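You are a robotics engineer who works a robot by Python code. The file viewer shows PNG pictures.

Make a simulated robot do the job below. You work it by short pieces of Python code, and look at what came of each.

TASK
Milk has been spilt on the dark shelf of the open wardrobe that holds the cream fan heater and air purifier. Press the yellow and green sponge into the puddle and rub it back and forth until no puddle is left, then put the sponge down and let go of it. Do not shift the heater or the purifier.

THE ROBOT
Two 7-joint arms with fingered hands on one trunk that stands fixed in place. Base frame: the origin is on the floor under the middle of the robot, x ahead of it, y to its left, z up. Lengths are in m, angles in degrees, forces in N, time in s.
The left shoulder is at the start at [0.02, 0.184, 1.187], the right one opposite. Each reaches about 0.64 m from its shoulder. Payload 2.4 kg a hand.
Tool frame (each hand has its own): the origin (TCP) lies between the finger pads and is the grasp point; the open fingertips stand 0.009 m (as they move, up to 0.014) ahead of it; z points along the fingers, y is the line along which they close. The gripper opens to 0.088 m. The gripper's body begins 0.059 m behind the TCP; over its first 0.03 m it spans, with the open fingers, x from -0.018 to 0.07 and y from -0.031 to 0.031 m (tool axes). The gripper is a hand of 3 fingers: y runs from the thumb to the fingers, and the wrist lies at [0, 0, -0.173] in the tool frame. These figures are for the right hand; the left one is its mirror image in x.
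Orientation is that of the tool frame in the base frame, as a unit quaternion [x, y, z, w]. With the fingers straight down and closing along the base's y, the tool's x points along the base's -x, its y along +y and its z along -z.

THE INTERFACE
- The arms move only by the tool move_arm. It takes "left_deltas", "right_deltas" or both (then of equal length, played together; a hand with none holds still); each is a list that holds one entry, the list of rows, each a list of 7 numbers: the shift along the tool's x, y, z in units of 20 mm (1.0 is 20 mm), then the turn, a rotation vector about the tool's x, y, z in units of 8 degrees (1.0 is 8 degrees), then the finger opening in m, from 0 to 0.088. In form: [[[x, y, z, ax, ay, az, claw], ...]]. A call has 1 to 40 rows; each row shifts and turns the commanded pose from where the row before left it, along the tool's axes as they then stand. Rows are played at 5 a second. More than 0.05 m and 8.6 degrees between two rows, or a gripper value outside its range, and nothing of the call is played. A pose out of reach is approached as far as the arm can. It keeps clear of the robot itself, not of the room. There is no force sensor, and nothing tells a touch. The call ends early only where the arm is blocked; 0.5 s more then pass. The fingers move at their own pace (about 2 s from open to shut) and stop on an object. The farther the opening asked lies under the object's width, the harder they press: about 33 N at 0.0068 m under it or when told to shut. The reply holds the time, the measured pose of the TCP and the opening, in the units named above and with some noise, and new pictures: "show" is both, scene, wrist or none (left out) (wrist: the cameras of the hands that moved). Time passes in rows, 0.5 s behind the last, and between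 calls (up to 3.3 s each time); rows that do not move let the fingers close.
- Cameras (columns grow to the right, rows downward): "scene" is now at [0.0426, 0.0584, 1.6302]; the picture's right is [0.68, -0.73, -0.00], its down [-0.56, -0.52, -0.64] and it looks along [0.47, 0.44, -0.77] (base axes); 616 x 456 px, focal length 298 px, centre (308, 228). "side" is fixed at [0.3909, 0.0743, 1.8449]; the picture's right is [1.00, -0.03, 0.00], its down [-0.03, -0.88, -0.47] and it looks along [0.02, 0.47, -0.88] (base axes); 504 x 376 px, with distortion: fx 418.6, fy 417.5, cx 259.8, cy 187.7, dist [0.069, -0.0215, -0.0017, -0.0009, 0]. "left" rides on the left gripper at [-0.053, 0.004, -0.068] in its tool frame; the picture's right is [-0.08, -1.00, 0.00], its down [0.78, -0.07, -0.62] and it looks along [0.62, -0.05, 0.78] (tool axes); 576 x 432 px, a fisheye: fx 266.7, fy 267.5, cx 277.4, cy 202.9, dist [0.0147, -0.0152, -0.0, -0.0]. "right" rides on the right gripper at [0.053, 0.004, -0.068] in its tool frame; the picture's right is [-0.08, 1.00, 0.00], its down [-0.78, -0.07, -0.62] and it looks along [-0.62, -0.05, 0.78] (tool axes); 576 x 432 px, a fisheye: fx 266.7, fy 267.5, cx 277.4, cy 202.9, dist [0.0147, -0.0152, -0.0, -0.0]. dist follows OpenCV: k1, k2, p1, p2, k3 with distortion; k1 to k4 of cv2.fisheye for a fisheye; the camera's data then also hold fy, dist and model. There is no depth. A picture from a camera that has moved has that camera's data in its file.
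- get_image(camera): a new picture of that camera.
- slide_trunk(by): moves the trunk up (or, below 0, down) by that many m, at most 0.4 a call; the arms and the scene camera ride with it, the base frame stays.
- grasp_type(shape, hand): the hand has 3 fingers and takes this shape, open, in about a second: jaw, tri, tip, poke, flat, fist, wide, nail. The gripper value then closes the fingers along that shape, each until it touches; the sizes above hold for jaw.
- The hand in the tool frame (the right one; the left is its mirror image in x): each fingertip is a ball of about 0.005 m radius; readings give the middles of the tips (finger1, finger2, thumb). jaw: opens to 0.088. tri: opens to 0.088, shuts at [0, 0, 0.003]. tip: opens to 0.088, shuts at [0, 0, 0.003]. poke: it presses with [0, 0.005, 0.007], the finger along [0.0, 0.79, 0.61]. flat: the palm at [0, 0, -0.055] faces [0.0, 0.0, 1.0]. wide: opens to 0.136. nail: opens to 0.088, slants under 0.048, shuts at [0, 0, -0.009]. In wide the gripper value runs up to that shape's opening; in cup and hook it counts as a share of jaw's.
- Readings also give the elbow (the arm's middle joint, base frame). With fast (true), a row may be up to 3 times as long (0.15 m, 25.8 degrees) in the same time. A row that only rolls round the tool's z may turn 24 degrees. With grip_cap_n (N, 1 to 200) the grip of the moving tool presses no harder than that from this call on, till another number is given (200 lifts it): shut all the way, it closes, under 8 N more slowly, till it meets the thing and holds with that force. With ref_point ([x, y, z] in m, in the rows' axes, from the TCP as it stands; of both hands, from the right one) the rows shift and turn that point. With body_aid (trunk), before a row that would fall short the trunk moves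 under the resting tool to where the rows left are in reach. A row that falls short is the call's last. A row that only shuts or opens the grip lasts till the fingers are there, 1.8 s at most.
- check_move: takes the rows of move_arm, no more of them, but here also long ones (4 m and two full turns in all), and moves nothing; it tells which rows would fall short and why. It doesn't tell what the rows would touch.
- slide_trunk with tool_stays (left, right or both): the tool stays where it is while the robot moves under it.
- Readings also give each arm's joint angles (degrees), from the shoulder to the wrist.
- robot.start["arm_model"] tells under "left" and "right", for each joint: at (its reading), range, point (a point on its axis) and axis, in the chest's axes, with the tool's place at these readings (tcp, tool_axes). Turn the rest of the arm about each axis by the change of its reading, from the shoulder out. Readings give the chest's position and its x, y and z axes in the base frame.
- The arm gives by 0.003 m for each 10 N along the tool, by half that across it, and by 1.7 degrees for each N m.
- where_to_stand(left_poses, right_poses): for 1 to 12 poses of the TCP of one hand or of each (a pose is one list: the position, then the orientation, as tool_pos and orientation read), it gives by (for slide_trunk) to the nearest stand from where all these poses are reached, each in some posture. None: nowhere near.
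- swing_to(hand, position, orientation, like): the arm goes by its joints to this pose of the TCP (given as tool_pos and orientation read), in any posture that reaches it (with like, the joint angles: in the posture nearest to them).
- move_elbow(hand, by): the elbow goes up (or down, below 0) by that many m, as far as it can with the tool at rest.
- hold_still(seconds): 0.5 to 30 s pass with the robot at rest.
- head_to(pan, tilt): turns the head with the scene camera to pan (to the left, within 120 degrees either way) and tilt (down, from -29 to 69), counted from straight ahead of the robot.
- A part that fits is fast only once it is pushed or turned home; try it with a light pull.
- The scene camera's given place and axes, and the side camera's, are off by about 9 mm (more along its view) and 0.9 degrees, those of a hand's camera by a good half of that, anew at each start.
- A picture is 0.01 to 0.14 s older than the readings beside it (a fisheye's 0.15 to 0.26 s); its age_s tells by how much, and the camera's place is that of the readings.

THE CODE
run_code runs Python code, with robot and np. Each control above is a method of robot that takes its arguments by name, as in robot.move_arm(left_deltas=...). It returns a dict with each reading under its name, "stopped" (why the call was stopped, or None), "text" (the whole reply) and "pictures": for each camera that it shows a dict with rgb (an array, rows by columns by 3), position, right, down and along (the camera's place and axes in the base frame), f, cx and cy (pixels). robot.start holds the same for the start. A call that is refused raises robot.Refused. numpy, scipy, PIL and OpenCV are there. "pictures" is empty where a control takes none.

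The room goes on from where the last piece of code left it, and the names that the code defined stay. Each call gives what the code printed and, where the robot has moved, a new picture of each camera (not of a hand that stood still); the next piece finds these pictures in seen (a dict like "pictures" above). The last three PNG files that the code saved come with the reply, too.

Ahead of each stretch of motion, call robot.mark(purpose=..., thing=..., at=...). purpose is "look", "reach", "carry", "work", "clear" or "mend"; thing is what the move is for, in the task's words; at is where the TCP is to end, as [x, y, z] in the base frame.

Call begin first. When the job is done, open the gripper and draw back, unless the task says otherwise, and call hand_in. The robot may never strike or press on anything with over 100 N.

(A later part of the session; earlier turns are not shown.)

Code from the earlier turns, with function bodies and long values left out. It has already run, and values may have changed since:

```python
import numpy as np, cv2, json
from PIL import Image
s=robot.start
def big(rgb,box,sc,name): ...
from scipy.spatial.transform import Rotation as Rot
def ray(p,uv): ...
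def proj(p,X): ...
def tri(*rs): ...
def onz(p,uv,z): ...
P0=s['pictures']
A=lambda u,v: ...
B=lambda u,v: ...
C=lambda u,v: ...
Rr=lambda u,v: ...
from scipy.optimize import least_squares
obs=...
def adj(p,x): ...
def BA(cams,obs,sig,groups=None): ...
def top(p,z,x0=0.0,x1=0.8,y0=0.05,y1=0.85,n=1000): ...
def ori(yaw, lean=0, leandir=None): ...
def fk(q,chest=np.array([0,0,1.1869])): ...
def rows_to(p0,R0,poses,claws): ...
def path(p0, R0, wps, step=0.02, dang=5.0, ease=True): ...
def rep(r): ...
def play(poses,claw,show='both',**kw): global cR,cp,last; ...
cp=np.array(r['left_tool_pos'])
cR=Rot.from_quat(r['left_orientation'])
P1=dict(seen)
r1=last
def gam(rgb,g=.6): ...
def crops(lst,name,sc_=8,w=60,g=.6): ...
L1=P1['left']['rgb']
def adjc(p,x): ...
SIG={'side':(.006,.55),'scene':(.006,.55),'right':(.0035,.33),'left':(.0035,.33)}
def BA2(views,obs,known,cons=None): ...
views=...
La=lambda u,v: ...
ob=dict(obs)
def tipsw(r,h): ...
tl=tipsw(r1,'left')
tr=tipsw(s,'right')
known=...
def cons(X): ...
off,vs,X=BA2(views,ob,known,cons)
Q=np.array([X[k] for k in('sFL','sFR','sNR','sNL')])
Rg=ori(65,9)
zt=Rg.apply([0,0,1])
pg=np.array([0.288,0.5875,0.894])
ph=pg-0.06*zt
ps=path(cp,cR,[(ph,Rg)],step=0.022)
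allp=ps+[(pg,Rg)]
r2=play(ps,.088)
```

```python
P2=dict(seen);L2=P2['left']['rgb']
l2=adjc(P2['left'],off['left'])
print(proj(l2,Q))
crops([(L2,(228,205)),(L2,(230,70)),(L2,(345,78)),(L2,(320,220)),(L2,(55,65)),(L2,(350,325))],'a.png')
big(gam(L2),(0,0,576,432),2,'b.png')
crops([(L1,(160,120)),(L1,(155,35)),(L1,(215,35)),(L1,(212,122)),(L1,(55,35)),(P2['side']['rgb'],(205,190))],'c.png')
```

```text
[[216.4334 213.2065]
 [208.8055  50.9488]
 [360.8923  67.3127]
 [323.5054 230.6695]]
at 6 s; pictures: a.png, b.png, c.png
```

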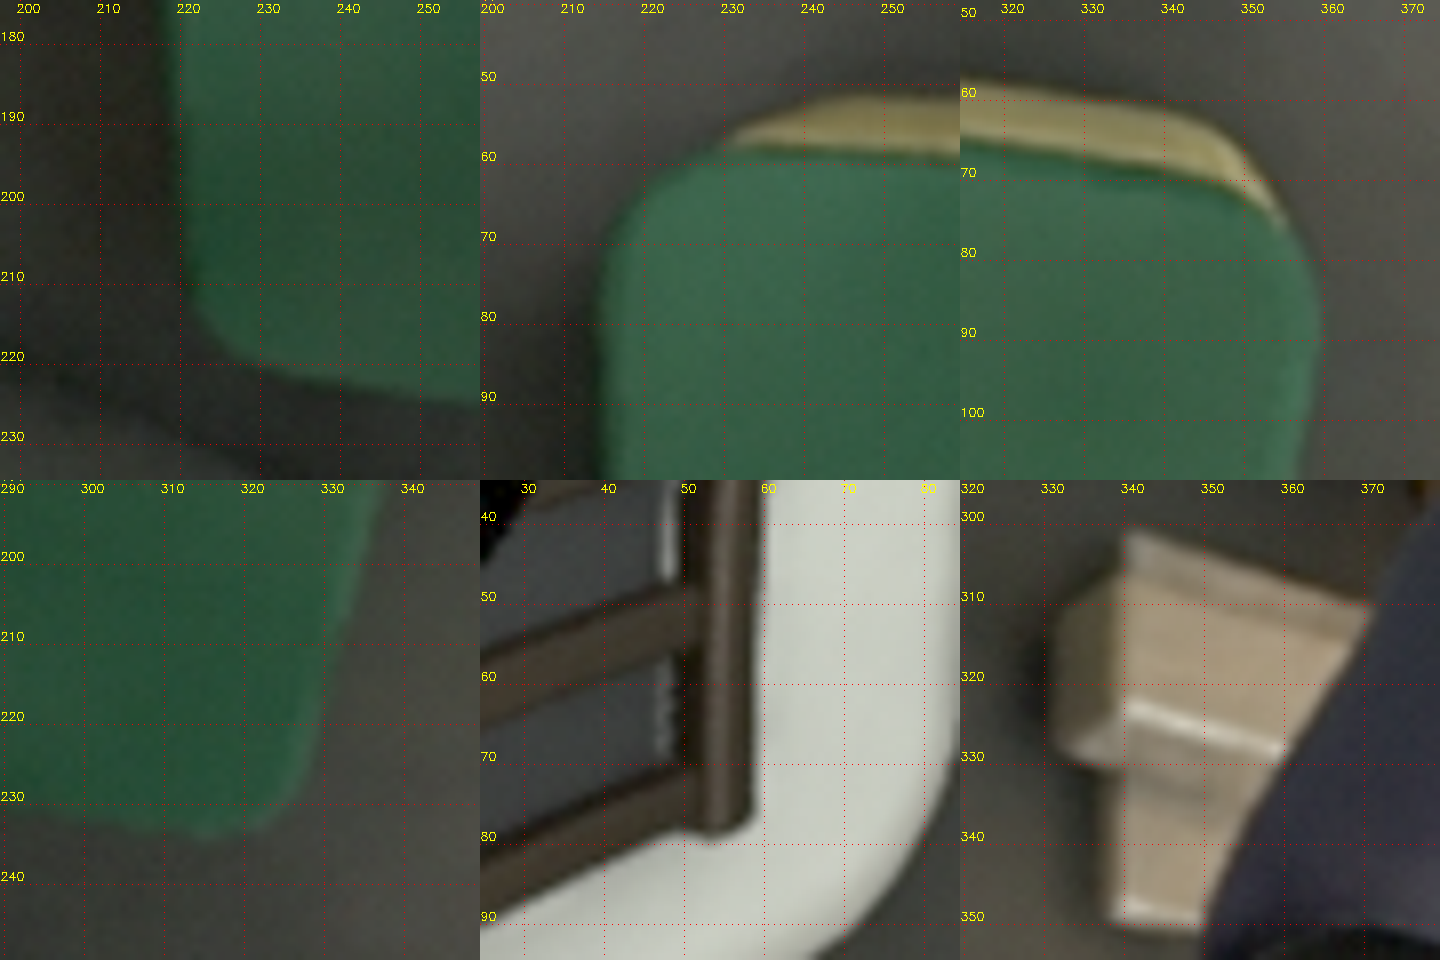

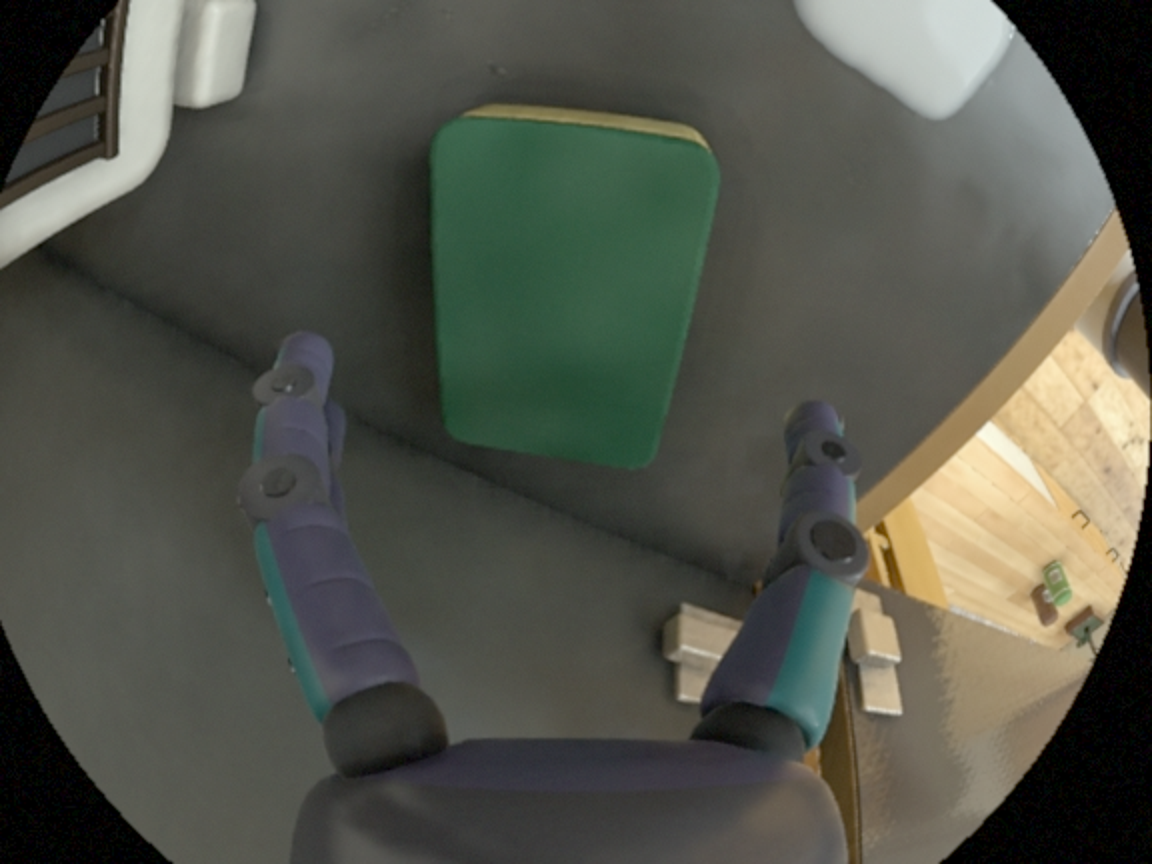

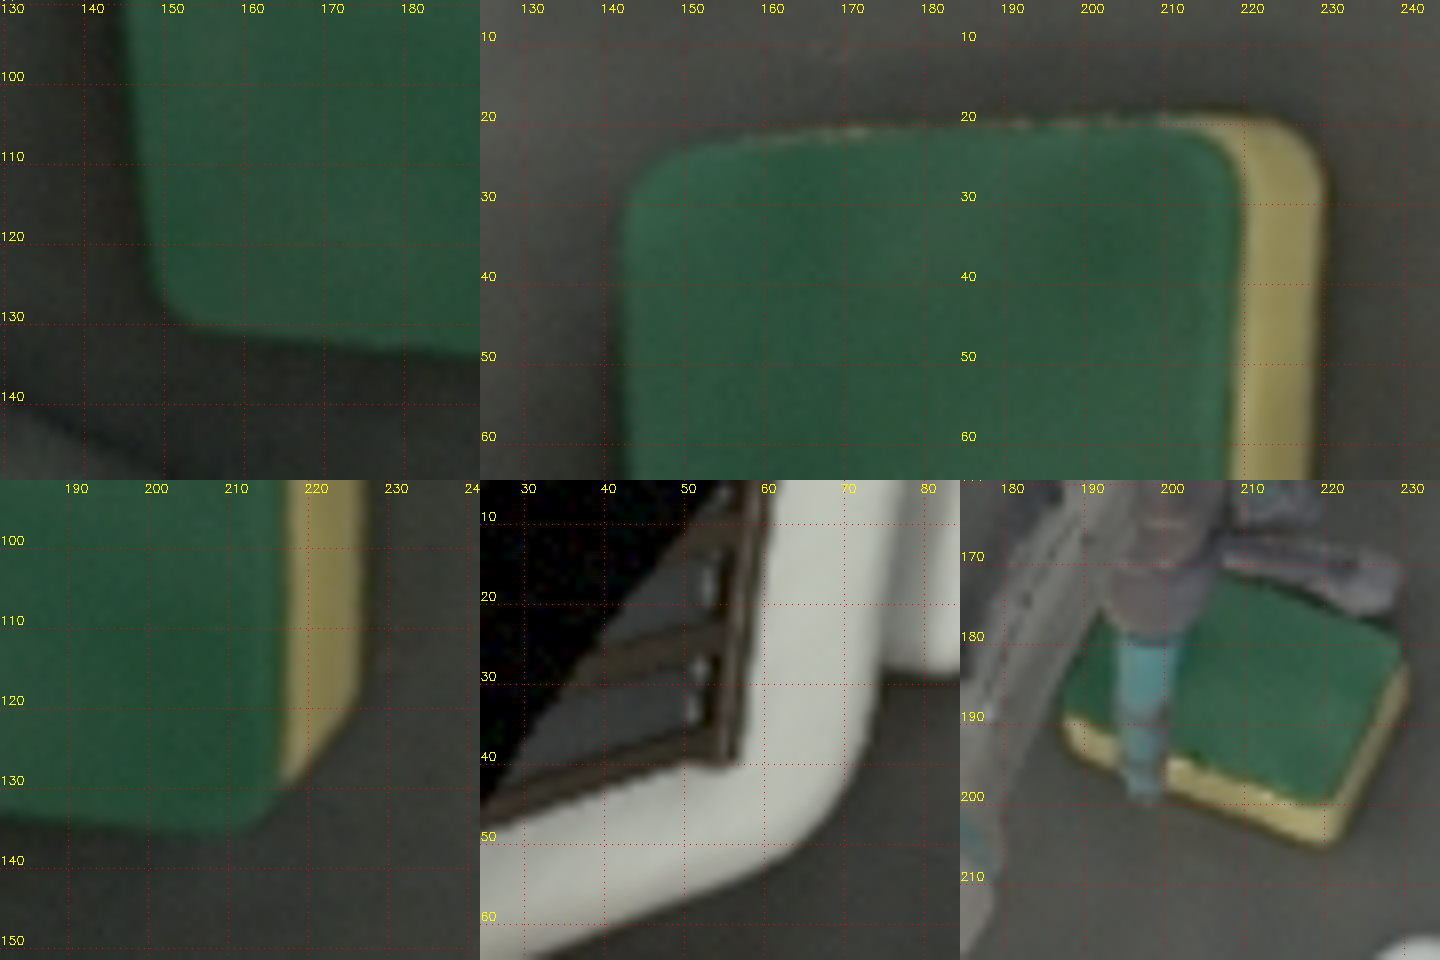

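```python
views['l2']=('left',P2['left']);views['sc2']=('scene',P2['scene'])
ob['sFL']['l2']=(222.3,219.7);ob['sFR']['l2']=(213.3,56.5);ob['sNR']['l2']=(362.8,72.7);ob['sNL']['l2']=(326,235.5)
ob['sFL']['l1']=(149,130.2);ob['sFR']['l1']=(141.5,23);ob['sNR']['l1']=(220.5,20);ob['sNL']['l1']=(215.8,137)
ob['gBL']={'side':C(686,127),'l1':(56.5,40),'l2':(58.5,78.5)}
ob['hg']={'l1':(237.3,243.2),'l2':(338.2,349.7)}
ob['pudL']={'side':C(530,607),'l2':(469,59.5)}
t2=tipsw(r2,'left')
known2=known+[('side',t2[2],(197.2,197.3),1)]
def cons2(X): return cons(X)+[(X['pudL'][2]-X['FR'][2]-.001)/.003]
off,vs,X=BA2(views,ob,known2,cons2)
Q=np.array([X[k] for k in('sFL','sFR','sNR','sNL')]);print('\n',Q.mean(0),[round(np.linalg.norm(Q[i]-Q[(i+1)%4]),4) for i in range(4)],[round(np.degrees(np.arctan2(*(Q[(i+1)%4]-Q[i])[1::-1])),1) for i in range(4)])
# bottom of the near face
yd=np.array([np.cos(np.radians(65)),np.sin(np.radians(65)),0]);dn=(Q[2]+Q[3])@yd/2
for uv in [(229.7,40),(228,60),(226.8,100),(226.2,115)]:
    o,d=ray(vs['l1'],uv);print(o+d*(dn-o@yd)/(d@yd))
for uv in [(220.3,40),(218.7,60),(216.8,100),(216.2,120)]:
    o,d=ray(vs['l1'],uv);print('green',o+d*(dn-o@yd)/(d@yd))
```

```text
side [ 0.0013 -0.002  -0.0009] [-0.0936  0.4009  0.304 ]
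scene [0.0046 0.0023 0.0044] [-1.2541  0.0489 -0.0233]
right [-0.0038 -0.0006  0.0125] [-0.2755  0.0904 -0.1607]
left [-0.0044 -0.007  -0.0067] [-0.8987  0.2394 -0.1737]
knob [0.5275 0.3036 1.2422] [0.003  0.003  0.0044] [[0.0, 0.1], [-0.2, -0.1]]
dot [0.4568 0.6124 1.1849] [0.0029 0.0051 0.0053] [[-0.1, -0.2], [0.2, 0.0], [0.1, 0.1]]
disp [0.5255 0.6332 1.2843] [0.0037 0.0065 0.006 ] [[-0.1, -0.3], [0.3, 0.2]]
foot [0.5158 0.5675 0.8899] [0.0033 0.005  0.0058] [[0.6, 0.4], [-1.0, 0.5], [0.3, 0.2]]
FR [0.5341 0.1371 0.8755] [0.0033 0.0019 0.0027] [[-0.3, 0.5], [0.1, -0.7], [-0.1, 1.6], [0.3, -0.5], [-0.3, 0.6]]
gTL [0.3784 0.6728 1.0285] [0.0028 0.0078 0.0097] [[-0.1, -0.3], [0.3, 0.2]]
gTR [0.533  0.5502 1.025 ] [0.0034 0.0051 0.0069] [[0.2, 0.5], [-0.1, -0.0], [-0.5, -0.3]]
on [0.4921 0.2197 1.1344] [0.0022 0.0021 0.0019] [[0.1, -0.1], [0.2, 0.2], [0.1, 0.0]]
led [0.477  0.2271 1.1348] [0.0021 0.002  0.0018] [[-0.1, -0.1], [-0.2, 0.1], [-0.0, -0.1], [0.3, -0.1]]
FRo [0.5193 0.1224 0.8756] [0.0034 0.0019 0.0028] [[-0.5, 0.6], [0.4, -0.7], [0.1, -0.1]]
FL [0.1122 0.5567 0.8755] [0.0027 0.002  0.0027] [[-0.2, 0.2], [0.3, 1.0]]
sFL [0.2581 0.6352 0.9117] [0.0016 0.0016 0.0019] [[-0.1, 0.5], [1.0, 0.7], [-0.5, -0.6]]
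sFR [0.3428 0.5978 0.9114] [0.0009 0.0012 0.0019] [[-0.5, 0.4], [-0.2, 1.0], [0.0, -0.5]]
sNR [0.3167 0.5407 0.911 ] [0.001  0.0009 0.002 ] [[-0.5, -0.6], [-2.1, 0.1], [0.7, -0.1]]
sNL [0.2326 0.5782 0.9114] [0.0017 0.001  0.0018] [[0.2, -0.8], [0.6, -0.1], [-0.2, -0.0]]
gBL [0.3757 0.6722 0.9298] [0.0022 0.0063 0.0052] [[-1.2, 0.1], [0.8, 2.1], [-0.6, -0.8]]
hg [0.1498 0.5851 0.9491] [0.0022 0.0013 0.0019] [[0.3, -0.3], [-0.3, 0.2]]
pudL [0.3074 0.4734 0.8762] [0.0013 0.0016 0.0027] [[-0.2, -0.1], [0.0, -0.0]]
l1 [ 0.4 -1.2]; l1 [-0.   1.8]; l1 [-0.2  0.6]; right [ 0.5 -1.4]; right [-2.3 -0. ]; right [0.2 1.2]; side [ 0.8 -0.5]; sc1 [ 0.7 -0.5]; side [ 1.  -0.6]; 
 [0.2875 0.588  0.9114] [np.float64(0.0925), np.float64(0.0628), np.float64(0.0921), np.float64(0.0625)] [np.float64(-23.8), np.float64(-114.5), np.float64(156.0), np.float64(65.8)]
[0.3008 0.5472 0.8814]
[0.2855 0.5544 0.8827]
[0.2527 0.5697 0.8806]
[0.2399 0.5756 0.8809]
green [0.3027 0.5464 0.9061]
green [0.289  0.5527 0.9075]
green [0.2607 0.566  0.9089]
green [0.2457 0.5729 0.9097]
at 6 s; pictures: none, as the robot has not moved
```

```python
Rg=ori(65.8,9);pg=np.array([0.2862,0.586,0.898])
robot.mark(purpose='reach',thing='yellow and green sponge',at=list(pg))
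ps=path(cp,cR,[(pg,Rg)],step=0.014)
ps+= [(pg,Rg),(pg,Rg)]
r3=play(ps,[.088]*(len(ps)-1)+[0.0],grip_cap_n=20)
```

```text
None t 9.3 pos [0.2888, 0.5872, 0.8984] cmd [0.2862 0.586  0.898 ] ang err [-0.0492  0.1706  0.1255] open 0.059 
 joints [99.4, 44.1, -59.0, 30.0, 53.8, -69.6, -2.5] elbow [0.1768, 0.3673, 1.1025] chest [-0.0, 0.0001, 1.0866] tips [[-0.0081, 0.0332, 0.0025], [0.0083, 0.0331, 0.0037], [0.0, -0.0366, 0.0037]]
at 9 s; pictures: scene, left, side
```

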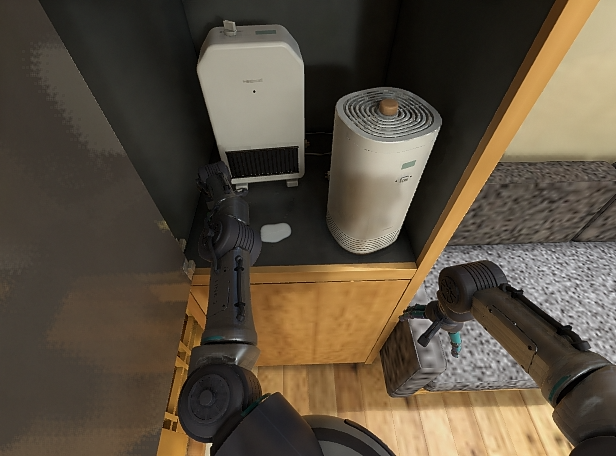

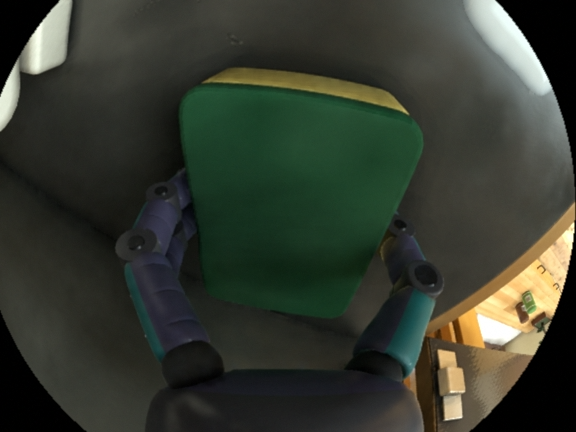

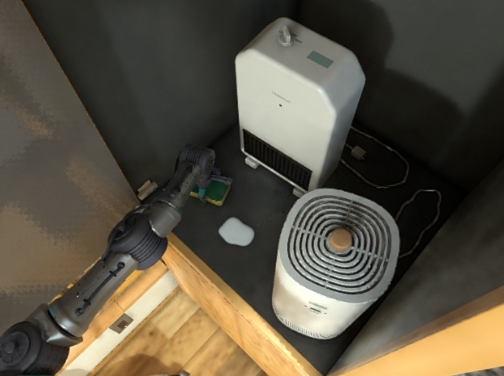

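```python
P3=dict(seen);L3=P3['left']['rgb']
from scipy import ndimage as ndi
def green_edge(rgb):
    f=cv2.GaussianBlur(rgb.astype(np.float32),(0,0),1)
    g=(f[...,1]-f[...,0])/(f[...,1]+f[...,0]+8)
    m=g>0.2;lab,n=ndi.label(m);k=np.argmax(np.bincount(lab.ravel())[1:])+1
    m=ndi.binary_fill_holes(lab==k)
    c=max(cv2.findContours(m.astype(np.uint8),cv2.RETR_EXTERNAL,cv2.CHAIN_APPROX_NONE)[0],key=len)[:,0].astype(float)
    return c
def rays(p,uv):
    return np.array([ray(p,u)[1] for u in uv])
def fit_sponge(p,c,x0,dims=None,zfix=None):
    D=rays(p,c[::3]);o=np.array(p['position'])
    def un(x):
        if dims is None: return np.r_[x[:2],zfix],Rot.from_euler('z',x[2]),x[3:6]
        return x[:3],Rot.from_rotvec(x[3:6]),dims
    def f(x):
        cc,R,(a,b,rr)=un(x);oo=R.inv().apply(o-cc);dd=R.inv().apply(D)
        q=np.abs((oo+dd*(-oo[2]/dd[:,2])[:,None])[:,:2])-[a-rr,b-rr]
        return (np.linalg.norm(np.maximum(q,0),axis=1)+np.minimum(q.max(1),0)-rr)*1000
    r=least_squares(f,x0,loss='soft_l1',f_scale=.3,x_scale=.01)
    return un(r.x),np.sqrt(np.mean(r.fun**2))
(c2,R2,dims),e=fit_sponge(vs['l2'],green_edge(L2),[.2875,.588,np.radians(-24),.046,.031,.007],zfix=.911);print(c2,R2.as_euler('xyz',degrees=True),dims,e)
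for p,rgb in ((vs['l1'],L1),(vs['l2'],L2),(adjc(P3['left'],off['left']),L3)):
    (c,R,_),e=fit_sponge(p,green_edge(rgb),np.r_[c2,R2.as_rotvec()],dims=dims);print(c,R.as_euler('xyz',degrees=True),np.degrees(R.apply([0,0,1])),e)
c3,R3=c,R
def puddle(p,z=0.878,box=None,thr=120):
    rgb=p['rgb'];m=rgb.min(2)>thr;mm=np.zeros_like(m);x0,y0,x1,y1=box;mm[y0:y1,x0:x1]=m[y0:y1,x0:x1]
    cs_=cv2.findContours(mm.astype(np.uint8),cv2.RETR_EXTERNAL,cv2.CHAIN_APPROX_NONE)[0]
    c=max(cs_,key=len)[:,0];return np.array([onz(p,u,z) for u in c])
pd=puddle(vs['side'],box=(212,212,262,252))
ex=np.array([np.cos(np.radians(-24.2)),np.sin(np.radians(-24.2)),0]);ey=np.array([-ex[1],ex[0],0])
pc=(ex*((pd@ex).min()+(pd@ex).max())/2+ey*((pd@ey).min()+(pd@ey).max())/2);print(pc,np.ptp(pd@ex),np.ptp(pd@ey))
Image.fromarray(top(dict(vs['side']),0.878)).save('a.png')
im=gam(L3).copy()
for u in green_edge(L3).astype(int): im[u[1],u[0]]=(255,0,0)
big(im,(0,0,576,432),2,'b.png')
```

```text
[0.2869 0.5887 0.911 ] [  0.       0.     -24.1537] [0.046  0.0313 0.0083] 0.18470373831480136
[0.2872 0.5881 0.9116] [  0.958    0.1499 -24.6826] [-0.2639 -0.933  57.2876] 0.3064115498821433
[0.2869 0.5886 0.9109] [  0.4569   0.0982 -24.176 ] [-0.0975 -0.457  57.2939] 0.17569520121108953
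[0.2876 0.5871 0.9081] [ -0.2751   1.8293 -23.866 ] [ 1.7839 -0.4884 57.2659] 0.5101094802099805
[0.3533 0.4674 0.    ] 0.08305914905395918 0.06367831552653458
at 9 s; pictures: a.png, b.png
```

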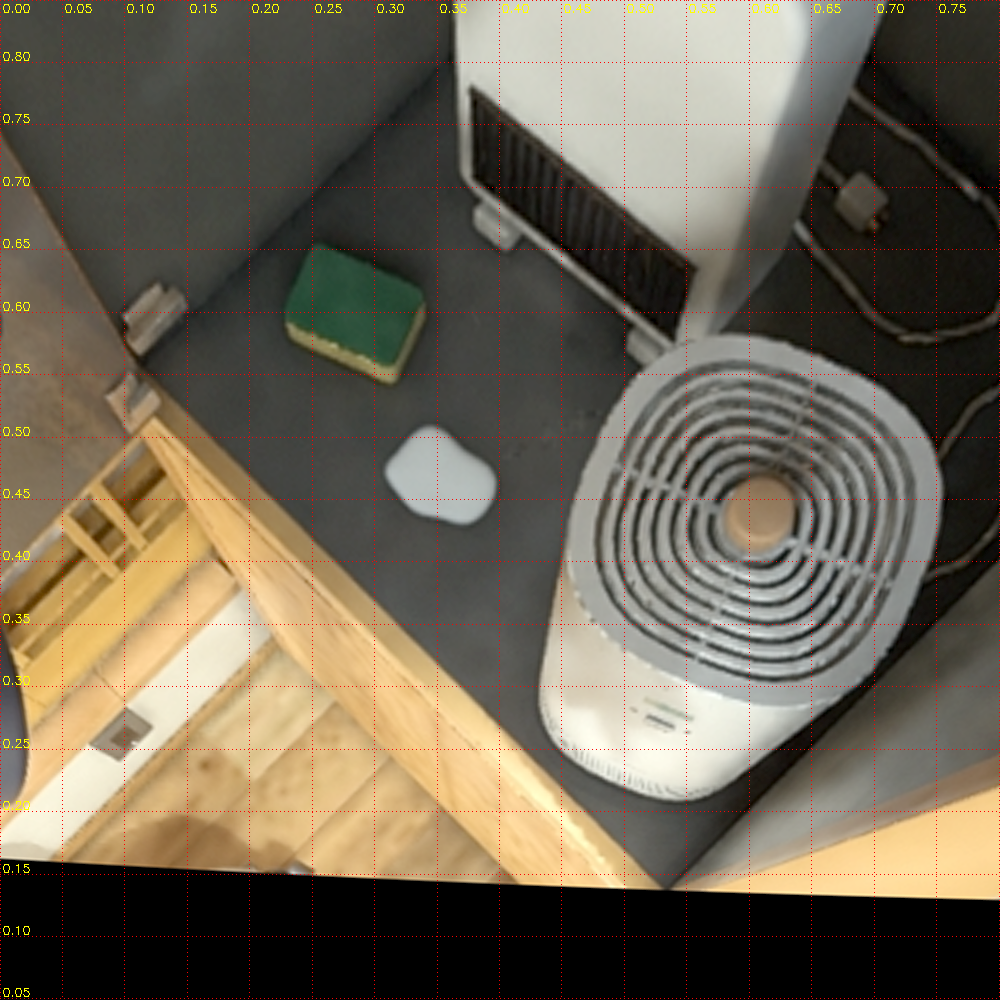

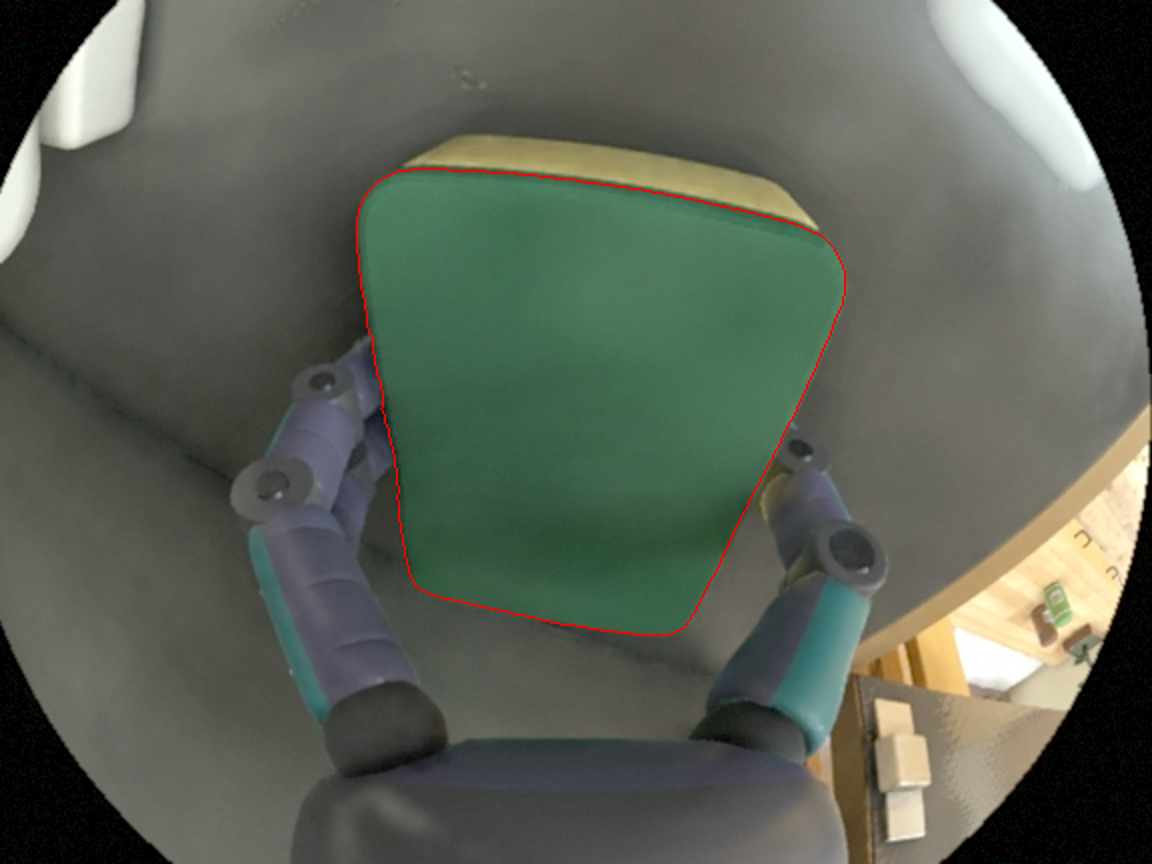

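```python
pur=np.array([onz(vs['side'],A(*u),1.228) for u in [(835,760),(850,670),(890,600),(950,568),(860,830),(940,885)]]);print(pur)
pw=np.array([0.3515,0.4665,0.898])
robot.mark(purpose='carry',thing='yellow and green sponge',at=list(pw+[0,0,.015]))
ps=path(cp,cR,[(pg+[0.002,-0.005,0.022],Rg),((pg+pw)/2+[0,0,0.035],Rg),(pw+[0,0,0.015],Rg)],step=0.02)
print(robot.check_move(left_deltas=[rows_to(cp,cR,ps,[0]*len(ps))])['text'])
r4=play(ps,0.0)
p=adjc(r4['pictures']['left'],off['left'])
(c,R,_),e=fit_sponge(p,green_edge(p['rgb']),np.r_[c3+cp-pg,R3.as_rotvec()],dims=dims);print(c,c-r4['left_tool_pos'],c3-r3['left_tool_pos'],R.as_euler('xyz',degrees=True),e)
```

```text
[[0.4314 0.2883 1.228 ]
 [0.4424 0.3381 1.228 ]
 [0.4672 0.379  1.228 ]
 [0.5022 0.3976 1.228 ]
 [0.4416 0.2512 1.228 ]
 [0.4787 0.2225 1.228 ]]
every row is in reach
left fingertips at the last pose, as now bent (base frame): [[0.373, 0.494, 0.914], [0.359, 0.501, 0.915], [0.338, 0.434, 0.905]]
None t 11.8 pos [0.3539, 0.4678, 0.9125] cmd [0.3515 0.4665 0.913 ] ang err [-0.0492  0.1706  0.1255] open 0.0483 
 joints [108.9, 12.0, -60.4, 66.8, 58.0, -60.2, -1.9] elbow [0.242, 0.2549, 1.1519] chest [0.001, -0.0007, 1.0866] tips [[-0.008, 0.0288, 0.0029], [0.0073, 0.0264, 0.0042], [0.0002, -0.0377, 0.0008]]
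[0.3504 0.465  0.9221] [-0.0035 -0.0028  0.0096] [-0.0012 -0.0001  0.0097] [ -0.022    0.1418 -24.0842] 0.9695964439902461
at 12 s; pictures: scene, left, side
```

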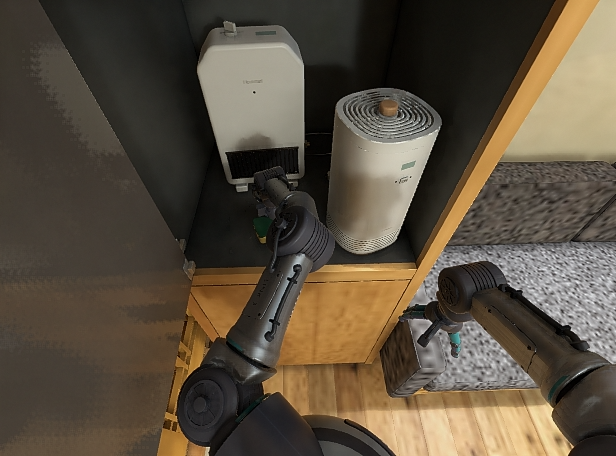

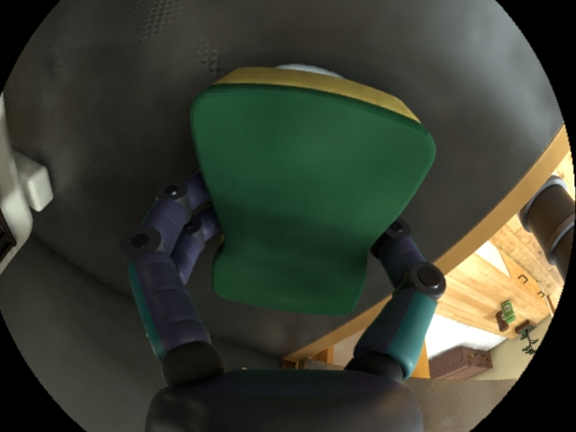

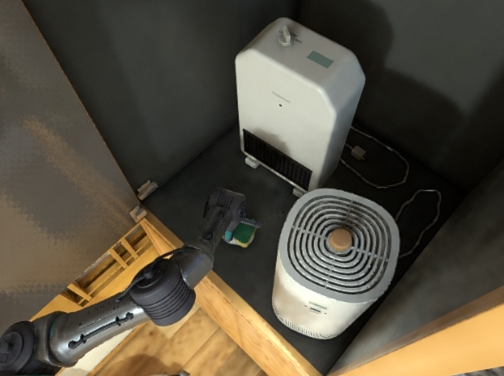

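```python
pw=np.array([0.353,0.468,0.8935])
robot.mark(purpose='work',thing='milk puddle (rub with the sponge)',at=list(pw+0.035*ey))
ps=[(pw+[0,0,dz],Rg) for dz in (0.012,0.005,0.001,0.0)]
N=34
for k in range(1,N+1):
    a=0.035*np.sin(2*np.pi*k/8); b=0.012*np.sin(2*np.pi*k/32)
    ps.append((pw+a*ey+b*ex,Rg))
print(robot.check_move(left_deltas=[rows_to(cp,cR,ps,[0]*len(ps))])['text'])
r5=play(ps,0.0)
big(gam(r5['pictures']['side']['rgb']),(170,160,310,280),7,'a.png')
```

```text
every row is in reach
left fingertips at the last pose, as now bent (base frame): [[0.387, 0.511, 0.894], [0.372, 0.516, 0.894], [0.366, 0.484, 0.891]]
None t 20.4 pos [0.3724, 0.4998, 0.8936] cmd [0.3715 0.498  0.8935] ang err [0.0625 0.1467 0.1274] open 0.0208 
 joints [99.3, 24.0, -59.3, 40.9, 56.0, -66.4, 8.2] elbow [0.231, 0.2993, 1.1084] chest [0.0002, 0.0005, 1.0873] tips [[-0.0081, 0.0129, 0.0032], [0.0077, 0.0114, 0.0031], [-0.0004, -0.0141, -0.001]]
Traceback (most recent call last):
  File "code17", line 11, in <module>
    big(gam(r5['pictures']['side']['rgb']),(170,160,310,280),7,'a.png')
            ~~~~~~~~~~~~~~^^^^^^^^
KeyError: 'side'
at 20 s; pictures: scene, left, side
```

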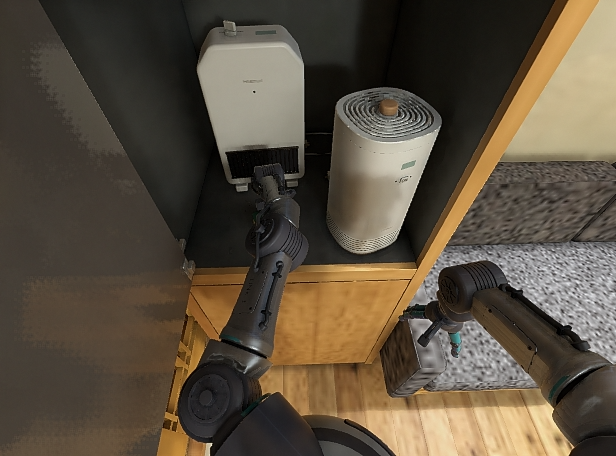

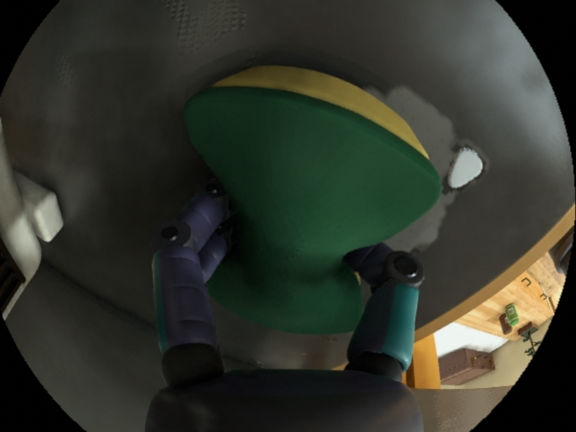

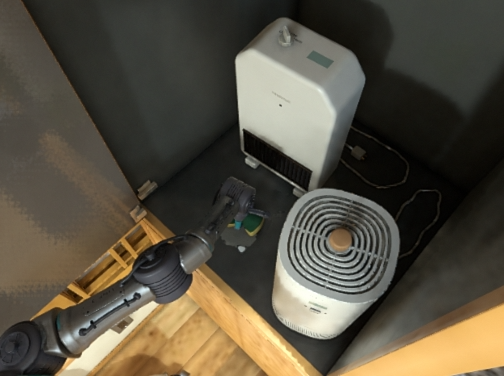

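```python
P5=dict(seen)
big(gam(P5['side']['rgb']),(170,160,310,280),7,'a.png')
l5=adjc(P5['left'],off['left']);s5=adjc(P5['side'],off['side'])
def top2(p,z=0.878,x0=0.24,x1=0.48,y0=0.34,y1=0.58,n=720):
    xs=np.linspace(x0,x1,n);ys=np.linspace(y1,y0,n);XX,YY=np.meshgrid(xs,ys)
    uv=proj(p,np.stack([XX.ravel(),YY.ravel(),np.full(XX.size,z)],1)).reshape(n,n,2).astype(np.float32)
    im=gam(cv2.remap(p['rgb'],uv[...,0],uv[...,1],cv2.INTER_CUBIC),.7)
    for g in np.arange(0,1,.02):
        u=int((g-x0)/(x1-x0)*(n-1));v=int((y1-g)/(y1-y0)*(n-1))
        if 0<=u<n:im[::8,u]=(255,0,0);cv2.putText(im,f'{g:.2f}',(u+2,12),0,.4,(255,255,0))
        if 0<=v<n:im[v,::8]=(255,0,0);cv2.putText(im,f'{g:.2f}',(2,v-2),0,.4,(255,255,0))
    for q in pd: cv2.circle(im,(int((q[0]-x0)/(x1-x0)*n),int((y1-q[1])/(y1-y0)*n)),1,(0,255,255))
    return im
Image.fromarray(np.hstack([top2(l5),top2(s5)])).save('b.png')
big(gam(l5['rgb']),(0,0,576,432),2,'c.png')
```

```text
at 20 s; pictures: a.png, b.png, c.png
```

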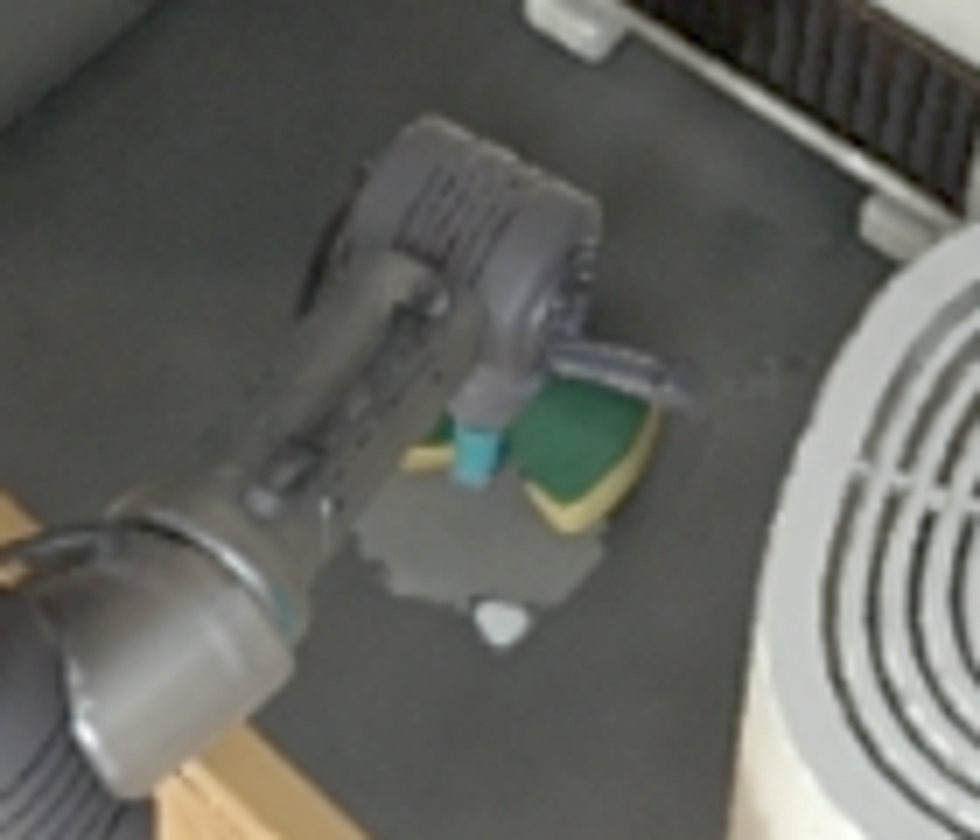

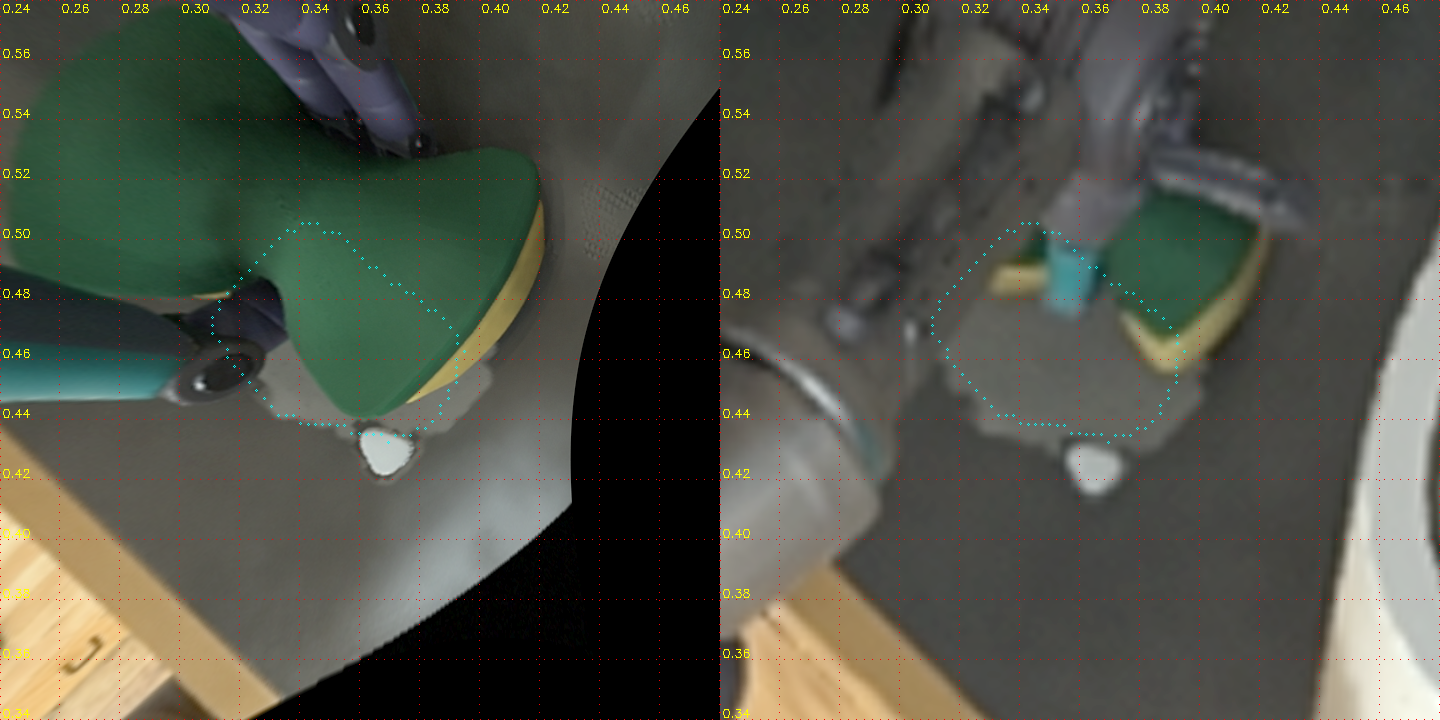

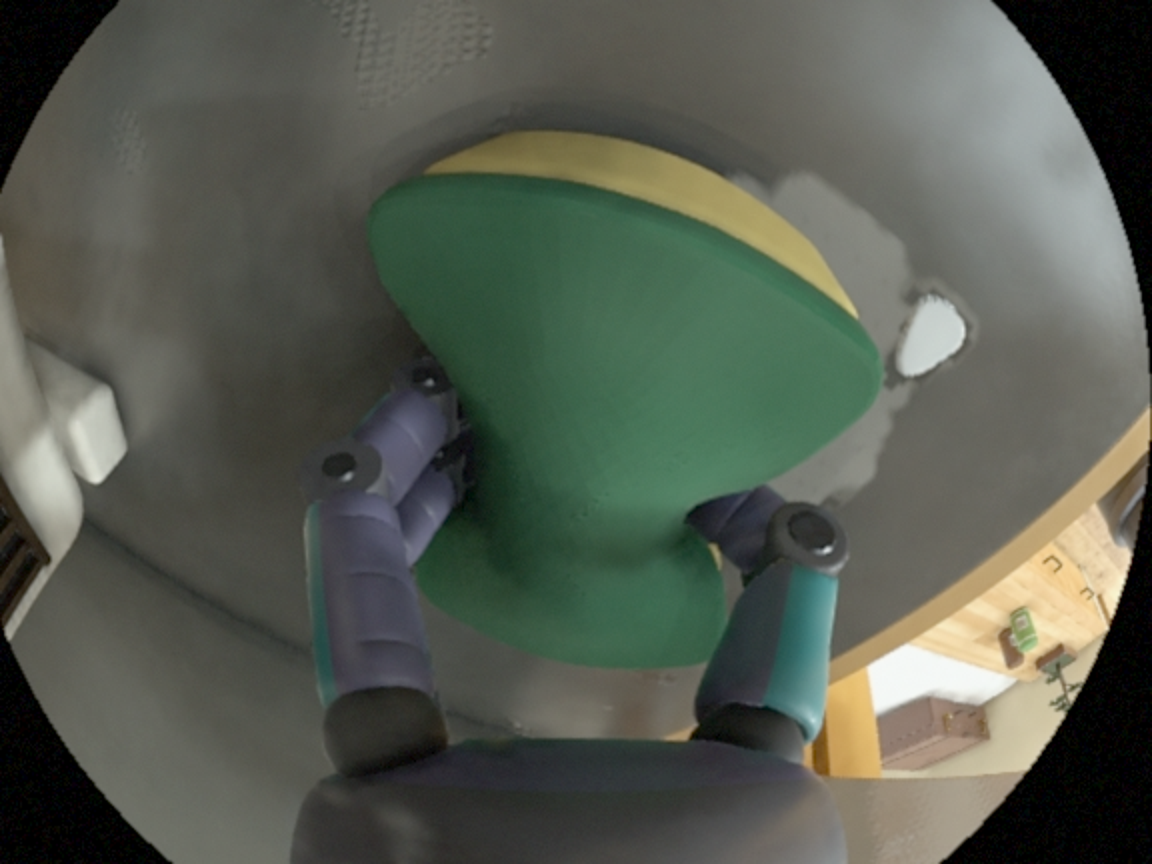

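```python
pw2=np.array([0.357,0.452,0.8915])
robot.mark(purpose='work',thing='milk puddle (rub with the sponge)',at=list(pw2+0.05*ey))
a0=(cp-pw2)@ey;b0=(cp-pw2)@ex
ps=[];N=40
for k in range(1,N+1):
    a=0.05*np.cos(2*np.pi*k/10); b=0.010*np.sin(2*np.pi*k/40)+b0*max(0,1-k/4)
    ps.append((pw2+a*ey+b*ex+[0,0,0.002*max(0,1-k/3)],Rg))
print(a0,b0,np.array([p for p,_ in ps]).min(0),np.array([p for p,_ in ps]).max(0))
print(robot.check_move(left_deltas=[rows_to(cp,cR,ps,[0.036]*len(ps))])['text'])
r6=play(ps,0.036)
P6={k:robot.get_image(camera=k)['pictures'][k] for k in('side','left')}
l6=adjc(P6['left'],off['left']);s6=adjc(P6['side'],off['side'])
Image.fromarray(np.hstack([top2(l6),top2(s6)])).save('b.png')
```

```text
0.04795422972339011 -0.0056150478177732 [0.3301 0.4035 0.8915] [0.3866 0.5017 0.8928]
every row is in reach
left fingertips at the last pose, as now bent (base frame): [[0.391, 0.507, 0.891], [0.376, 0.513, 0.891], [0.373, 0.486, 0.89]]
None t 28.8 pos [0.3783, 0.4993, 0.8923] cmd [0.3775 0.4976 0.8915] ang err [-0.0492  0.1706  0.1255] open 0.0364 
 joints [97.8, 25.1, -59.5, 36.5, 56.1, -68.1, 10.6] elbow [0.2301, 0.3085, 1.1035] chest [0.0, -0.0013, 1.0852] tips [[-0.0078, 0.0233, 0.0026], [0.0076, 0.0231, 0.0035], [0.0, -0.0243, 0.003]]
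at 29 s; pictures: scene, left, side, b.png
```

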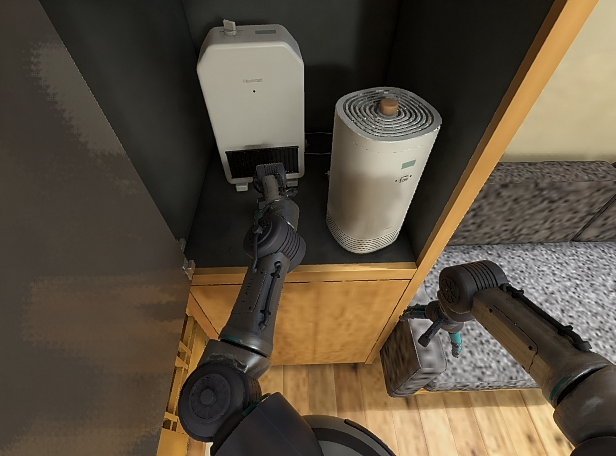

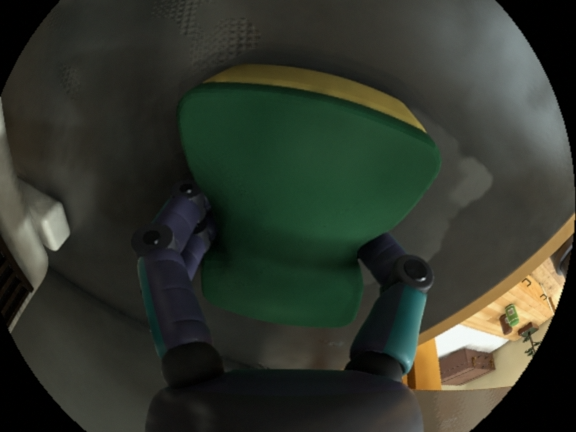

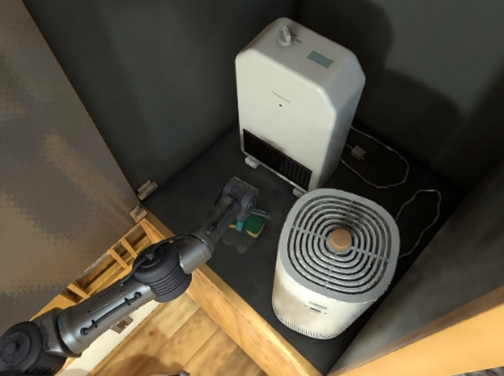

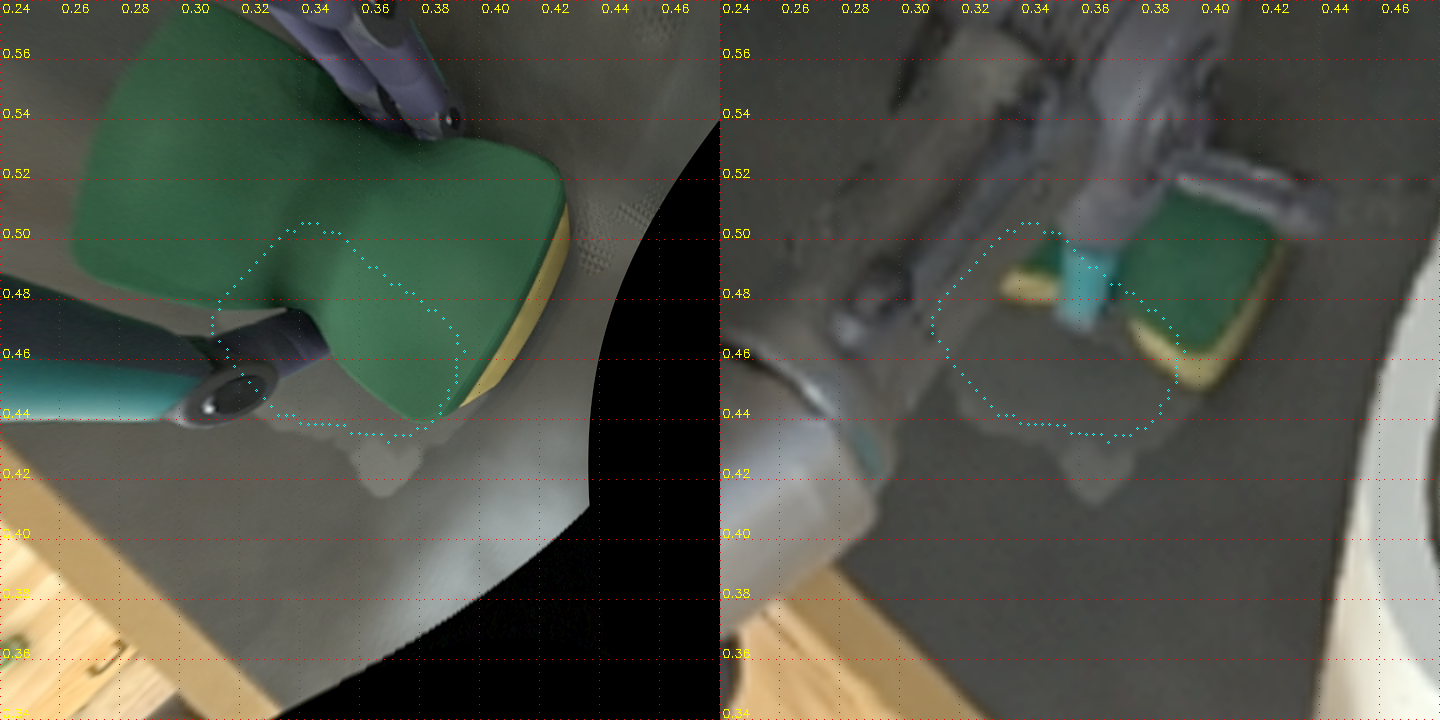

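```python
pw3=np.array([0.353,0.462,0.8915])
a0=(cp-pw3)@ey;b0=(cp-pw3)@ex
ps=[];N=35
for k in range(1,N+1):
    a=0.045*np.cos(2*np.pi*k/10); b=np.interp(k,[0,7,15,27,35],[b0,-0.02,-0.02,0.018,0.018])
    ps.append((pw3+a*ey+b*ex,Rg))
robot.mark(purpose='work',thing='milk puddle (rub with the sponge)',at=list(ps[-1][0]))
print(a0,b0,ps[-1][0],min(np.linalg.norm((p+0.07*ex-u)[:2]) for p,_ in ps for u in pur))
print(robot.check_move(left_deltas=[rows_to(cp,cR,ps,[0.036]*len(ps))])['text'])
r7=play(ps,0.036)
P7={k:robot.get_image(camera=k)['pictures'][k] for k in('side','left')}
l7=adjc(P7['left'],off['left']);s7=adjc(P7['side'],off['side'])
Image.fromarray(np.hstack([top2(l7),top2(s7)])).save('b.png')
```

```text
0.04251849097364359 0.0077477108031048115 [0.351  0.4136 0.8915] 0.05075374356747564
every row is in reach
left fingertips at the last pose, as now bent (base frame): [[0.37, 0.433, 0.892], [0.355, 0.439, 0.891], [0.342, 0.392, 0.885]]
None t 36.3 pos [0.3519, 0.4124, 0.8916] cmd [0.351  0.4136 0.8915] ang err [0.1502 0.011  0.1205] open 0.0338 
 joints [110.7, 1.1, -55.6, 82.1, 61.8, -52.2, -3.7] elbow [0.247, 0.2107, 1.1596] chest [0.0004, 0.0001, 1.0879] tips [[-0.0074, 0.0253, 0.0038], [0.0077, 0.024, 0.0033], [0.0, -0.0212, 0.0031]]
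at 36 s; pictures: scene, left, side, b.png
```

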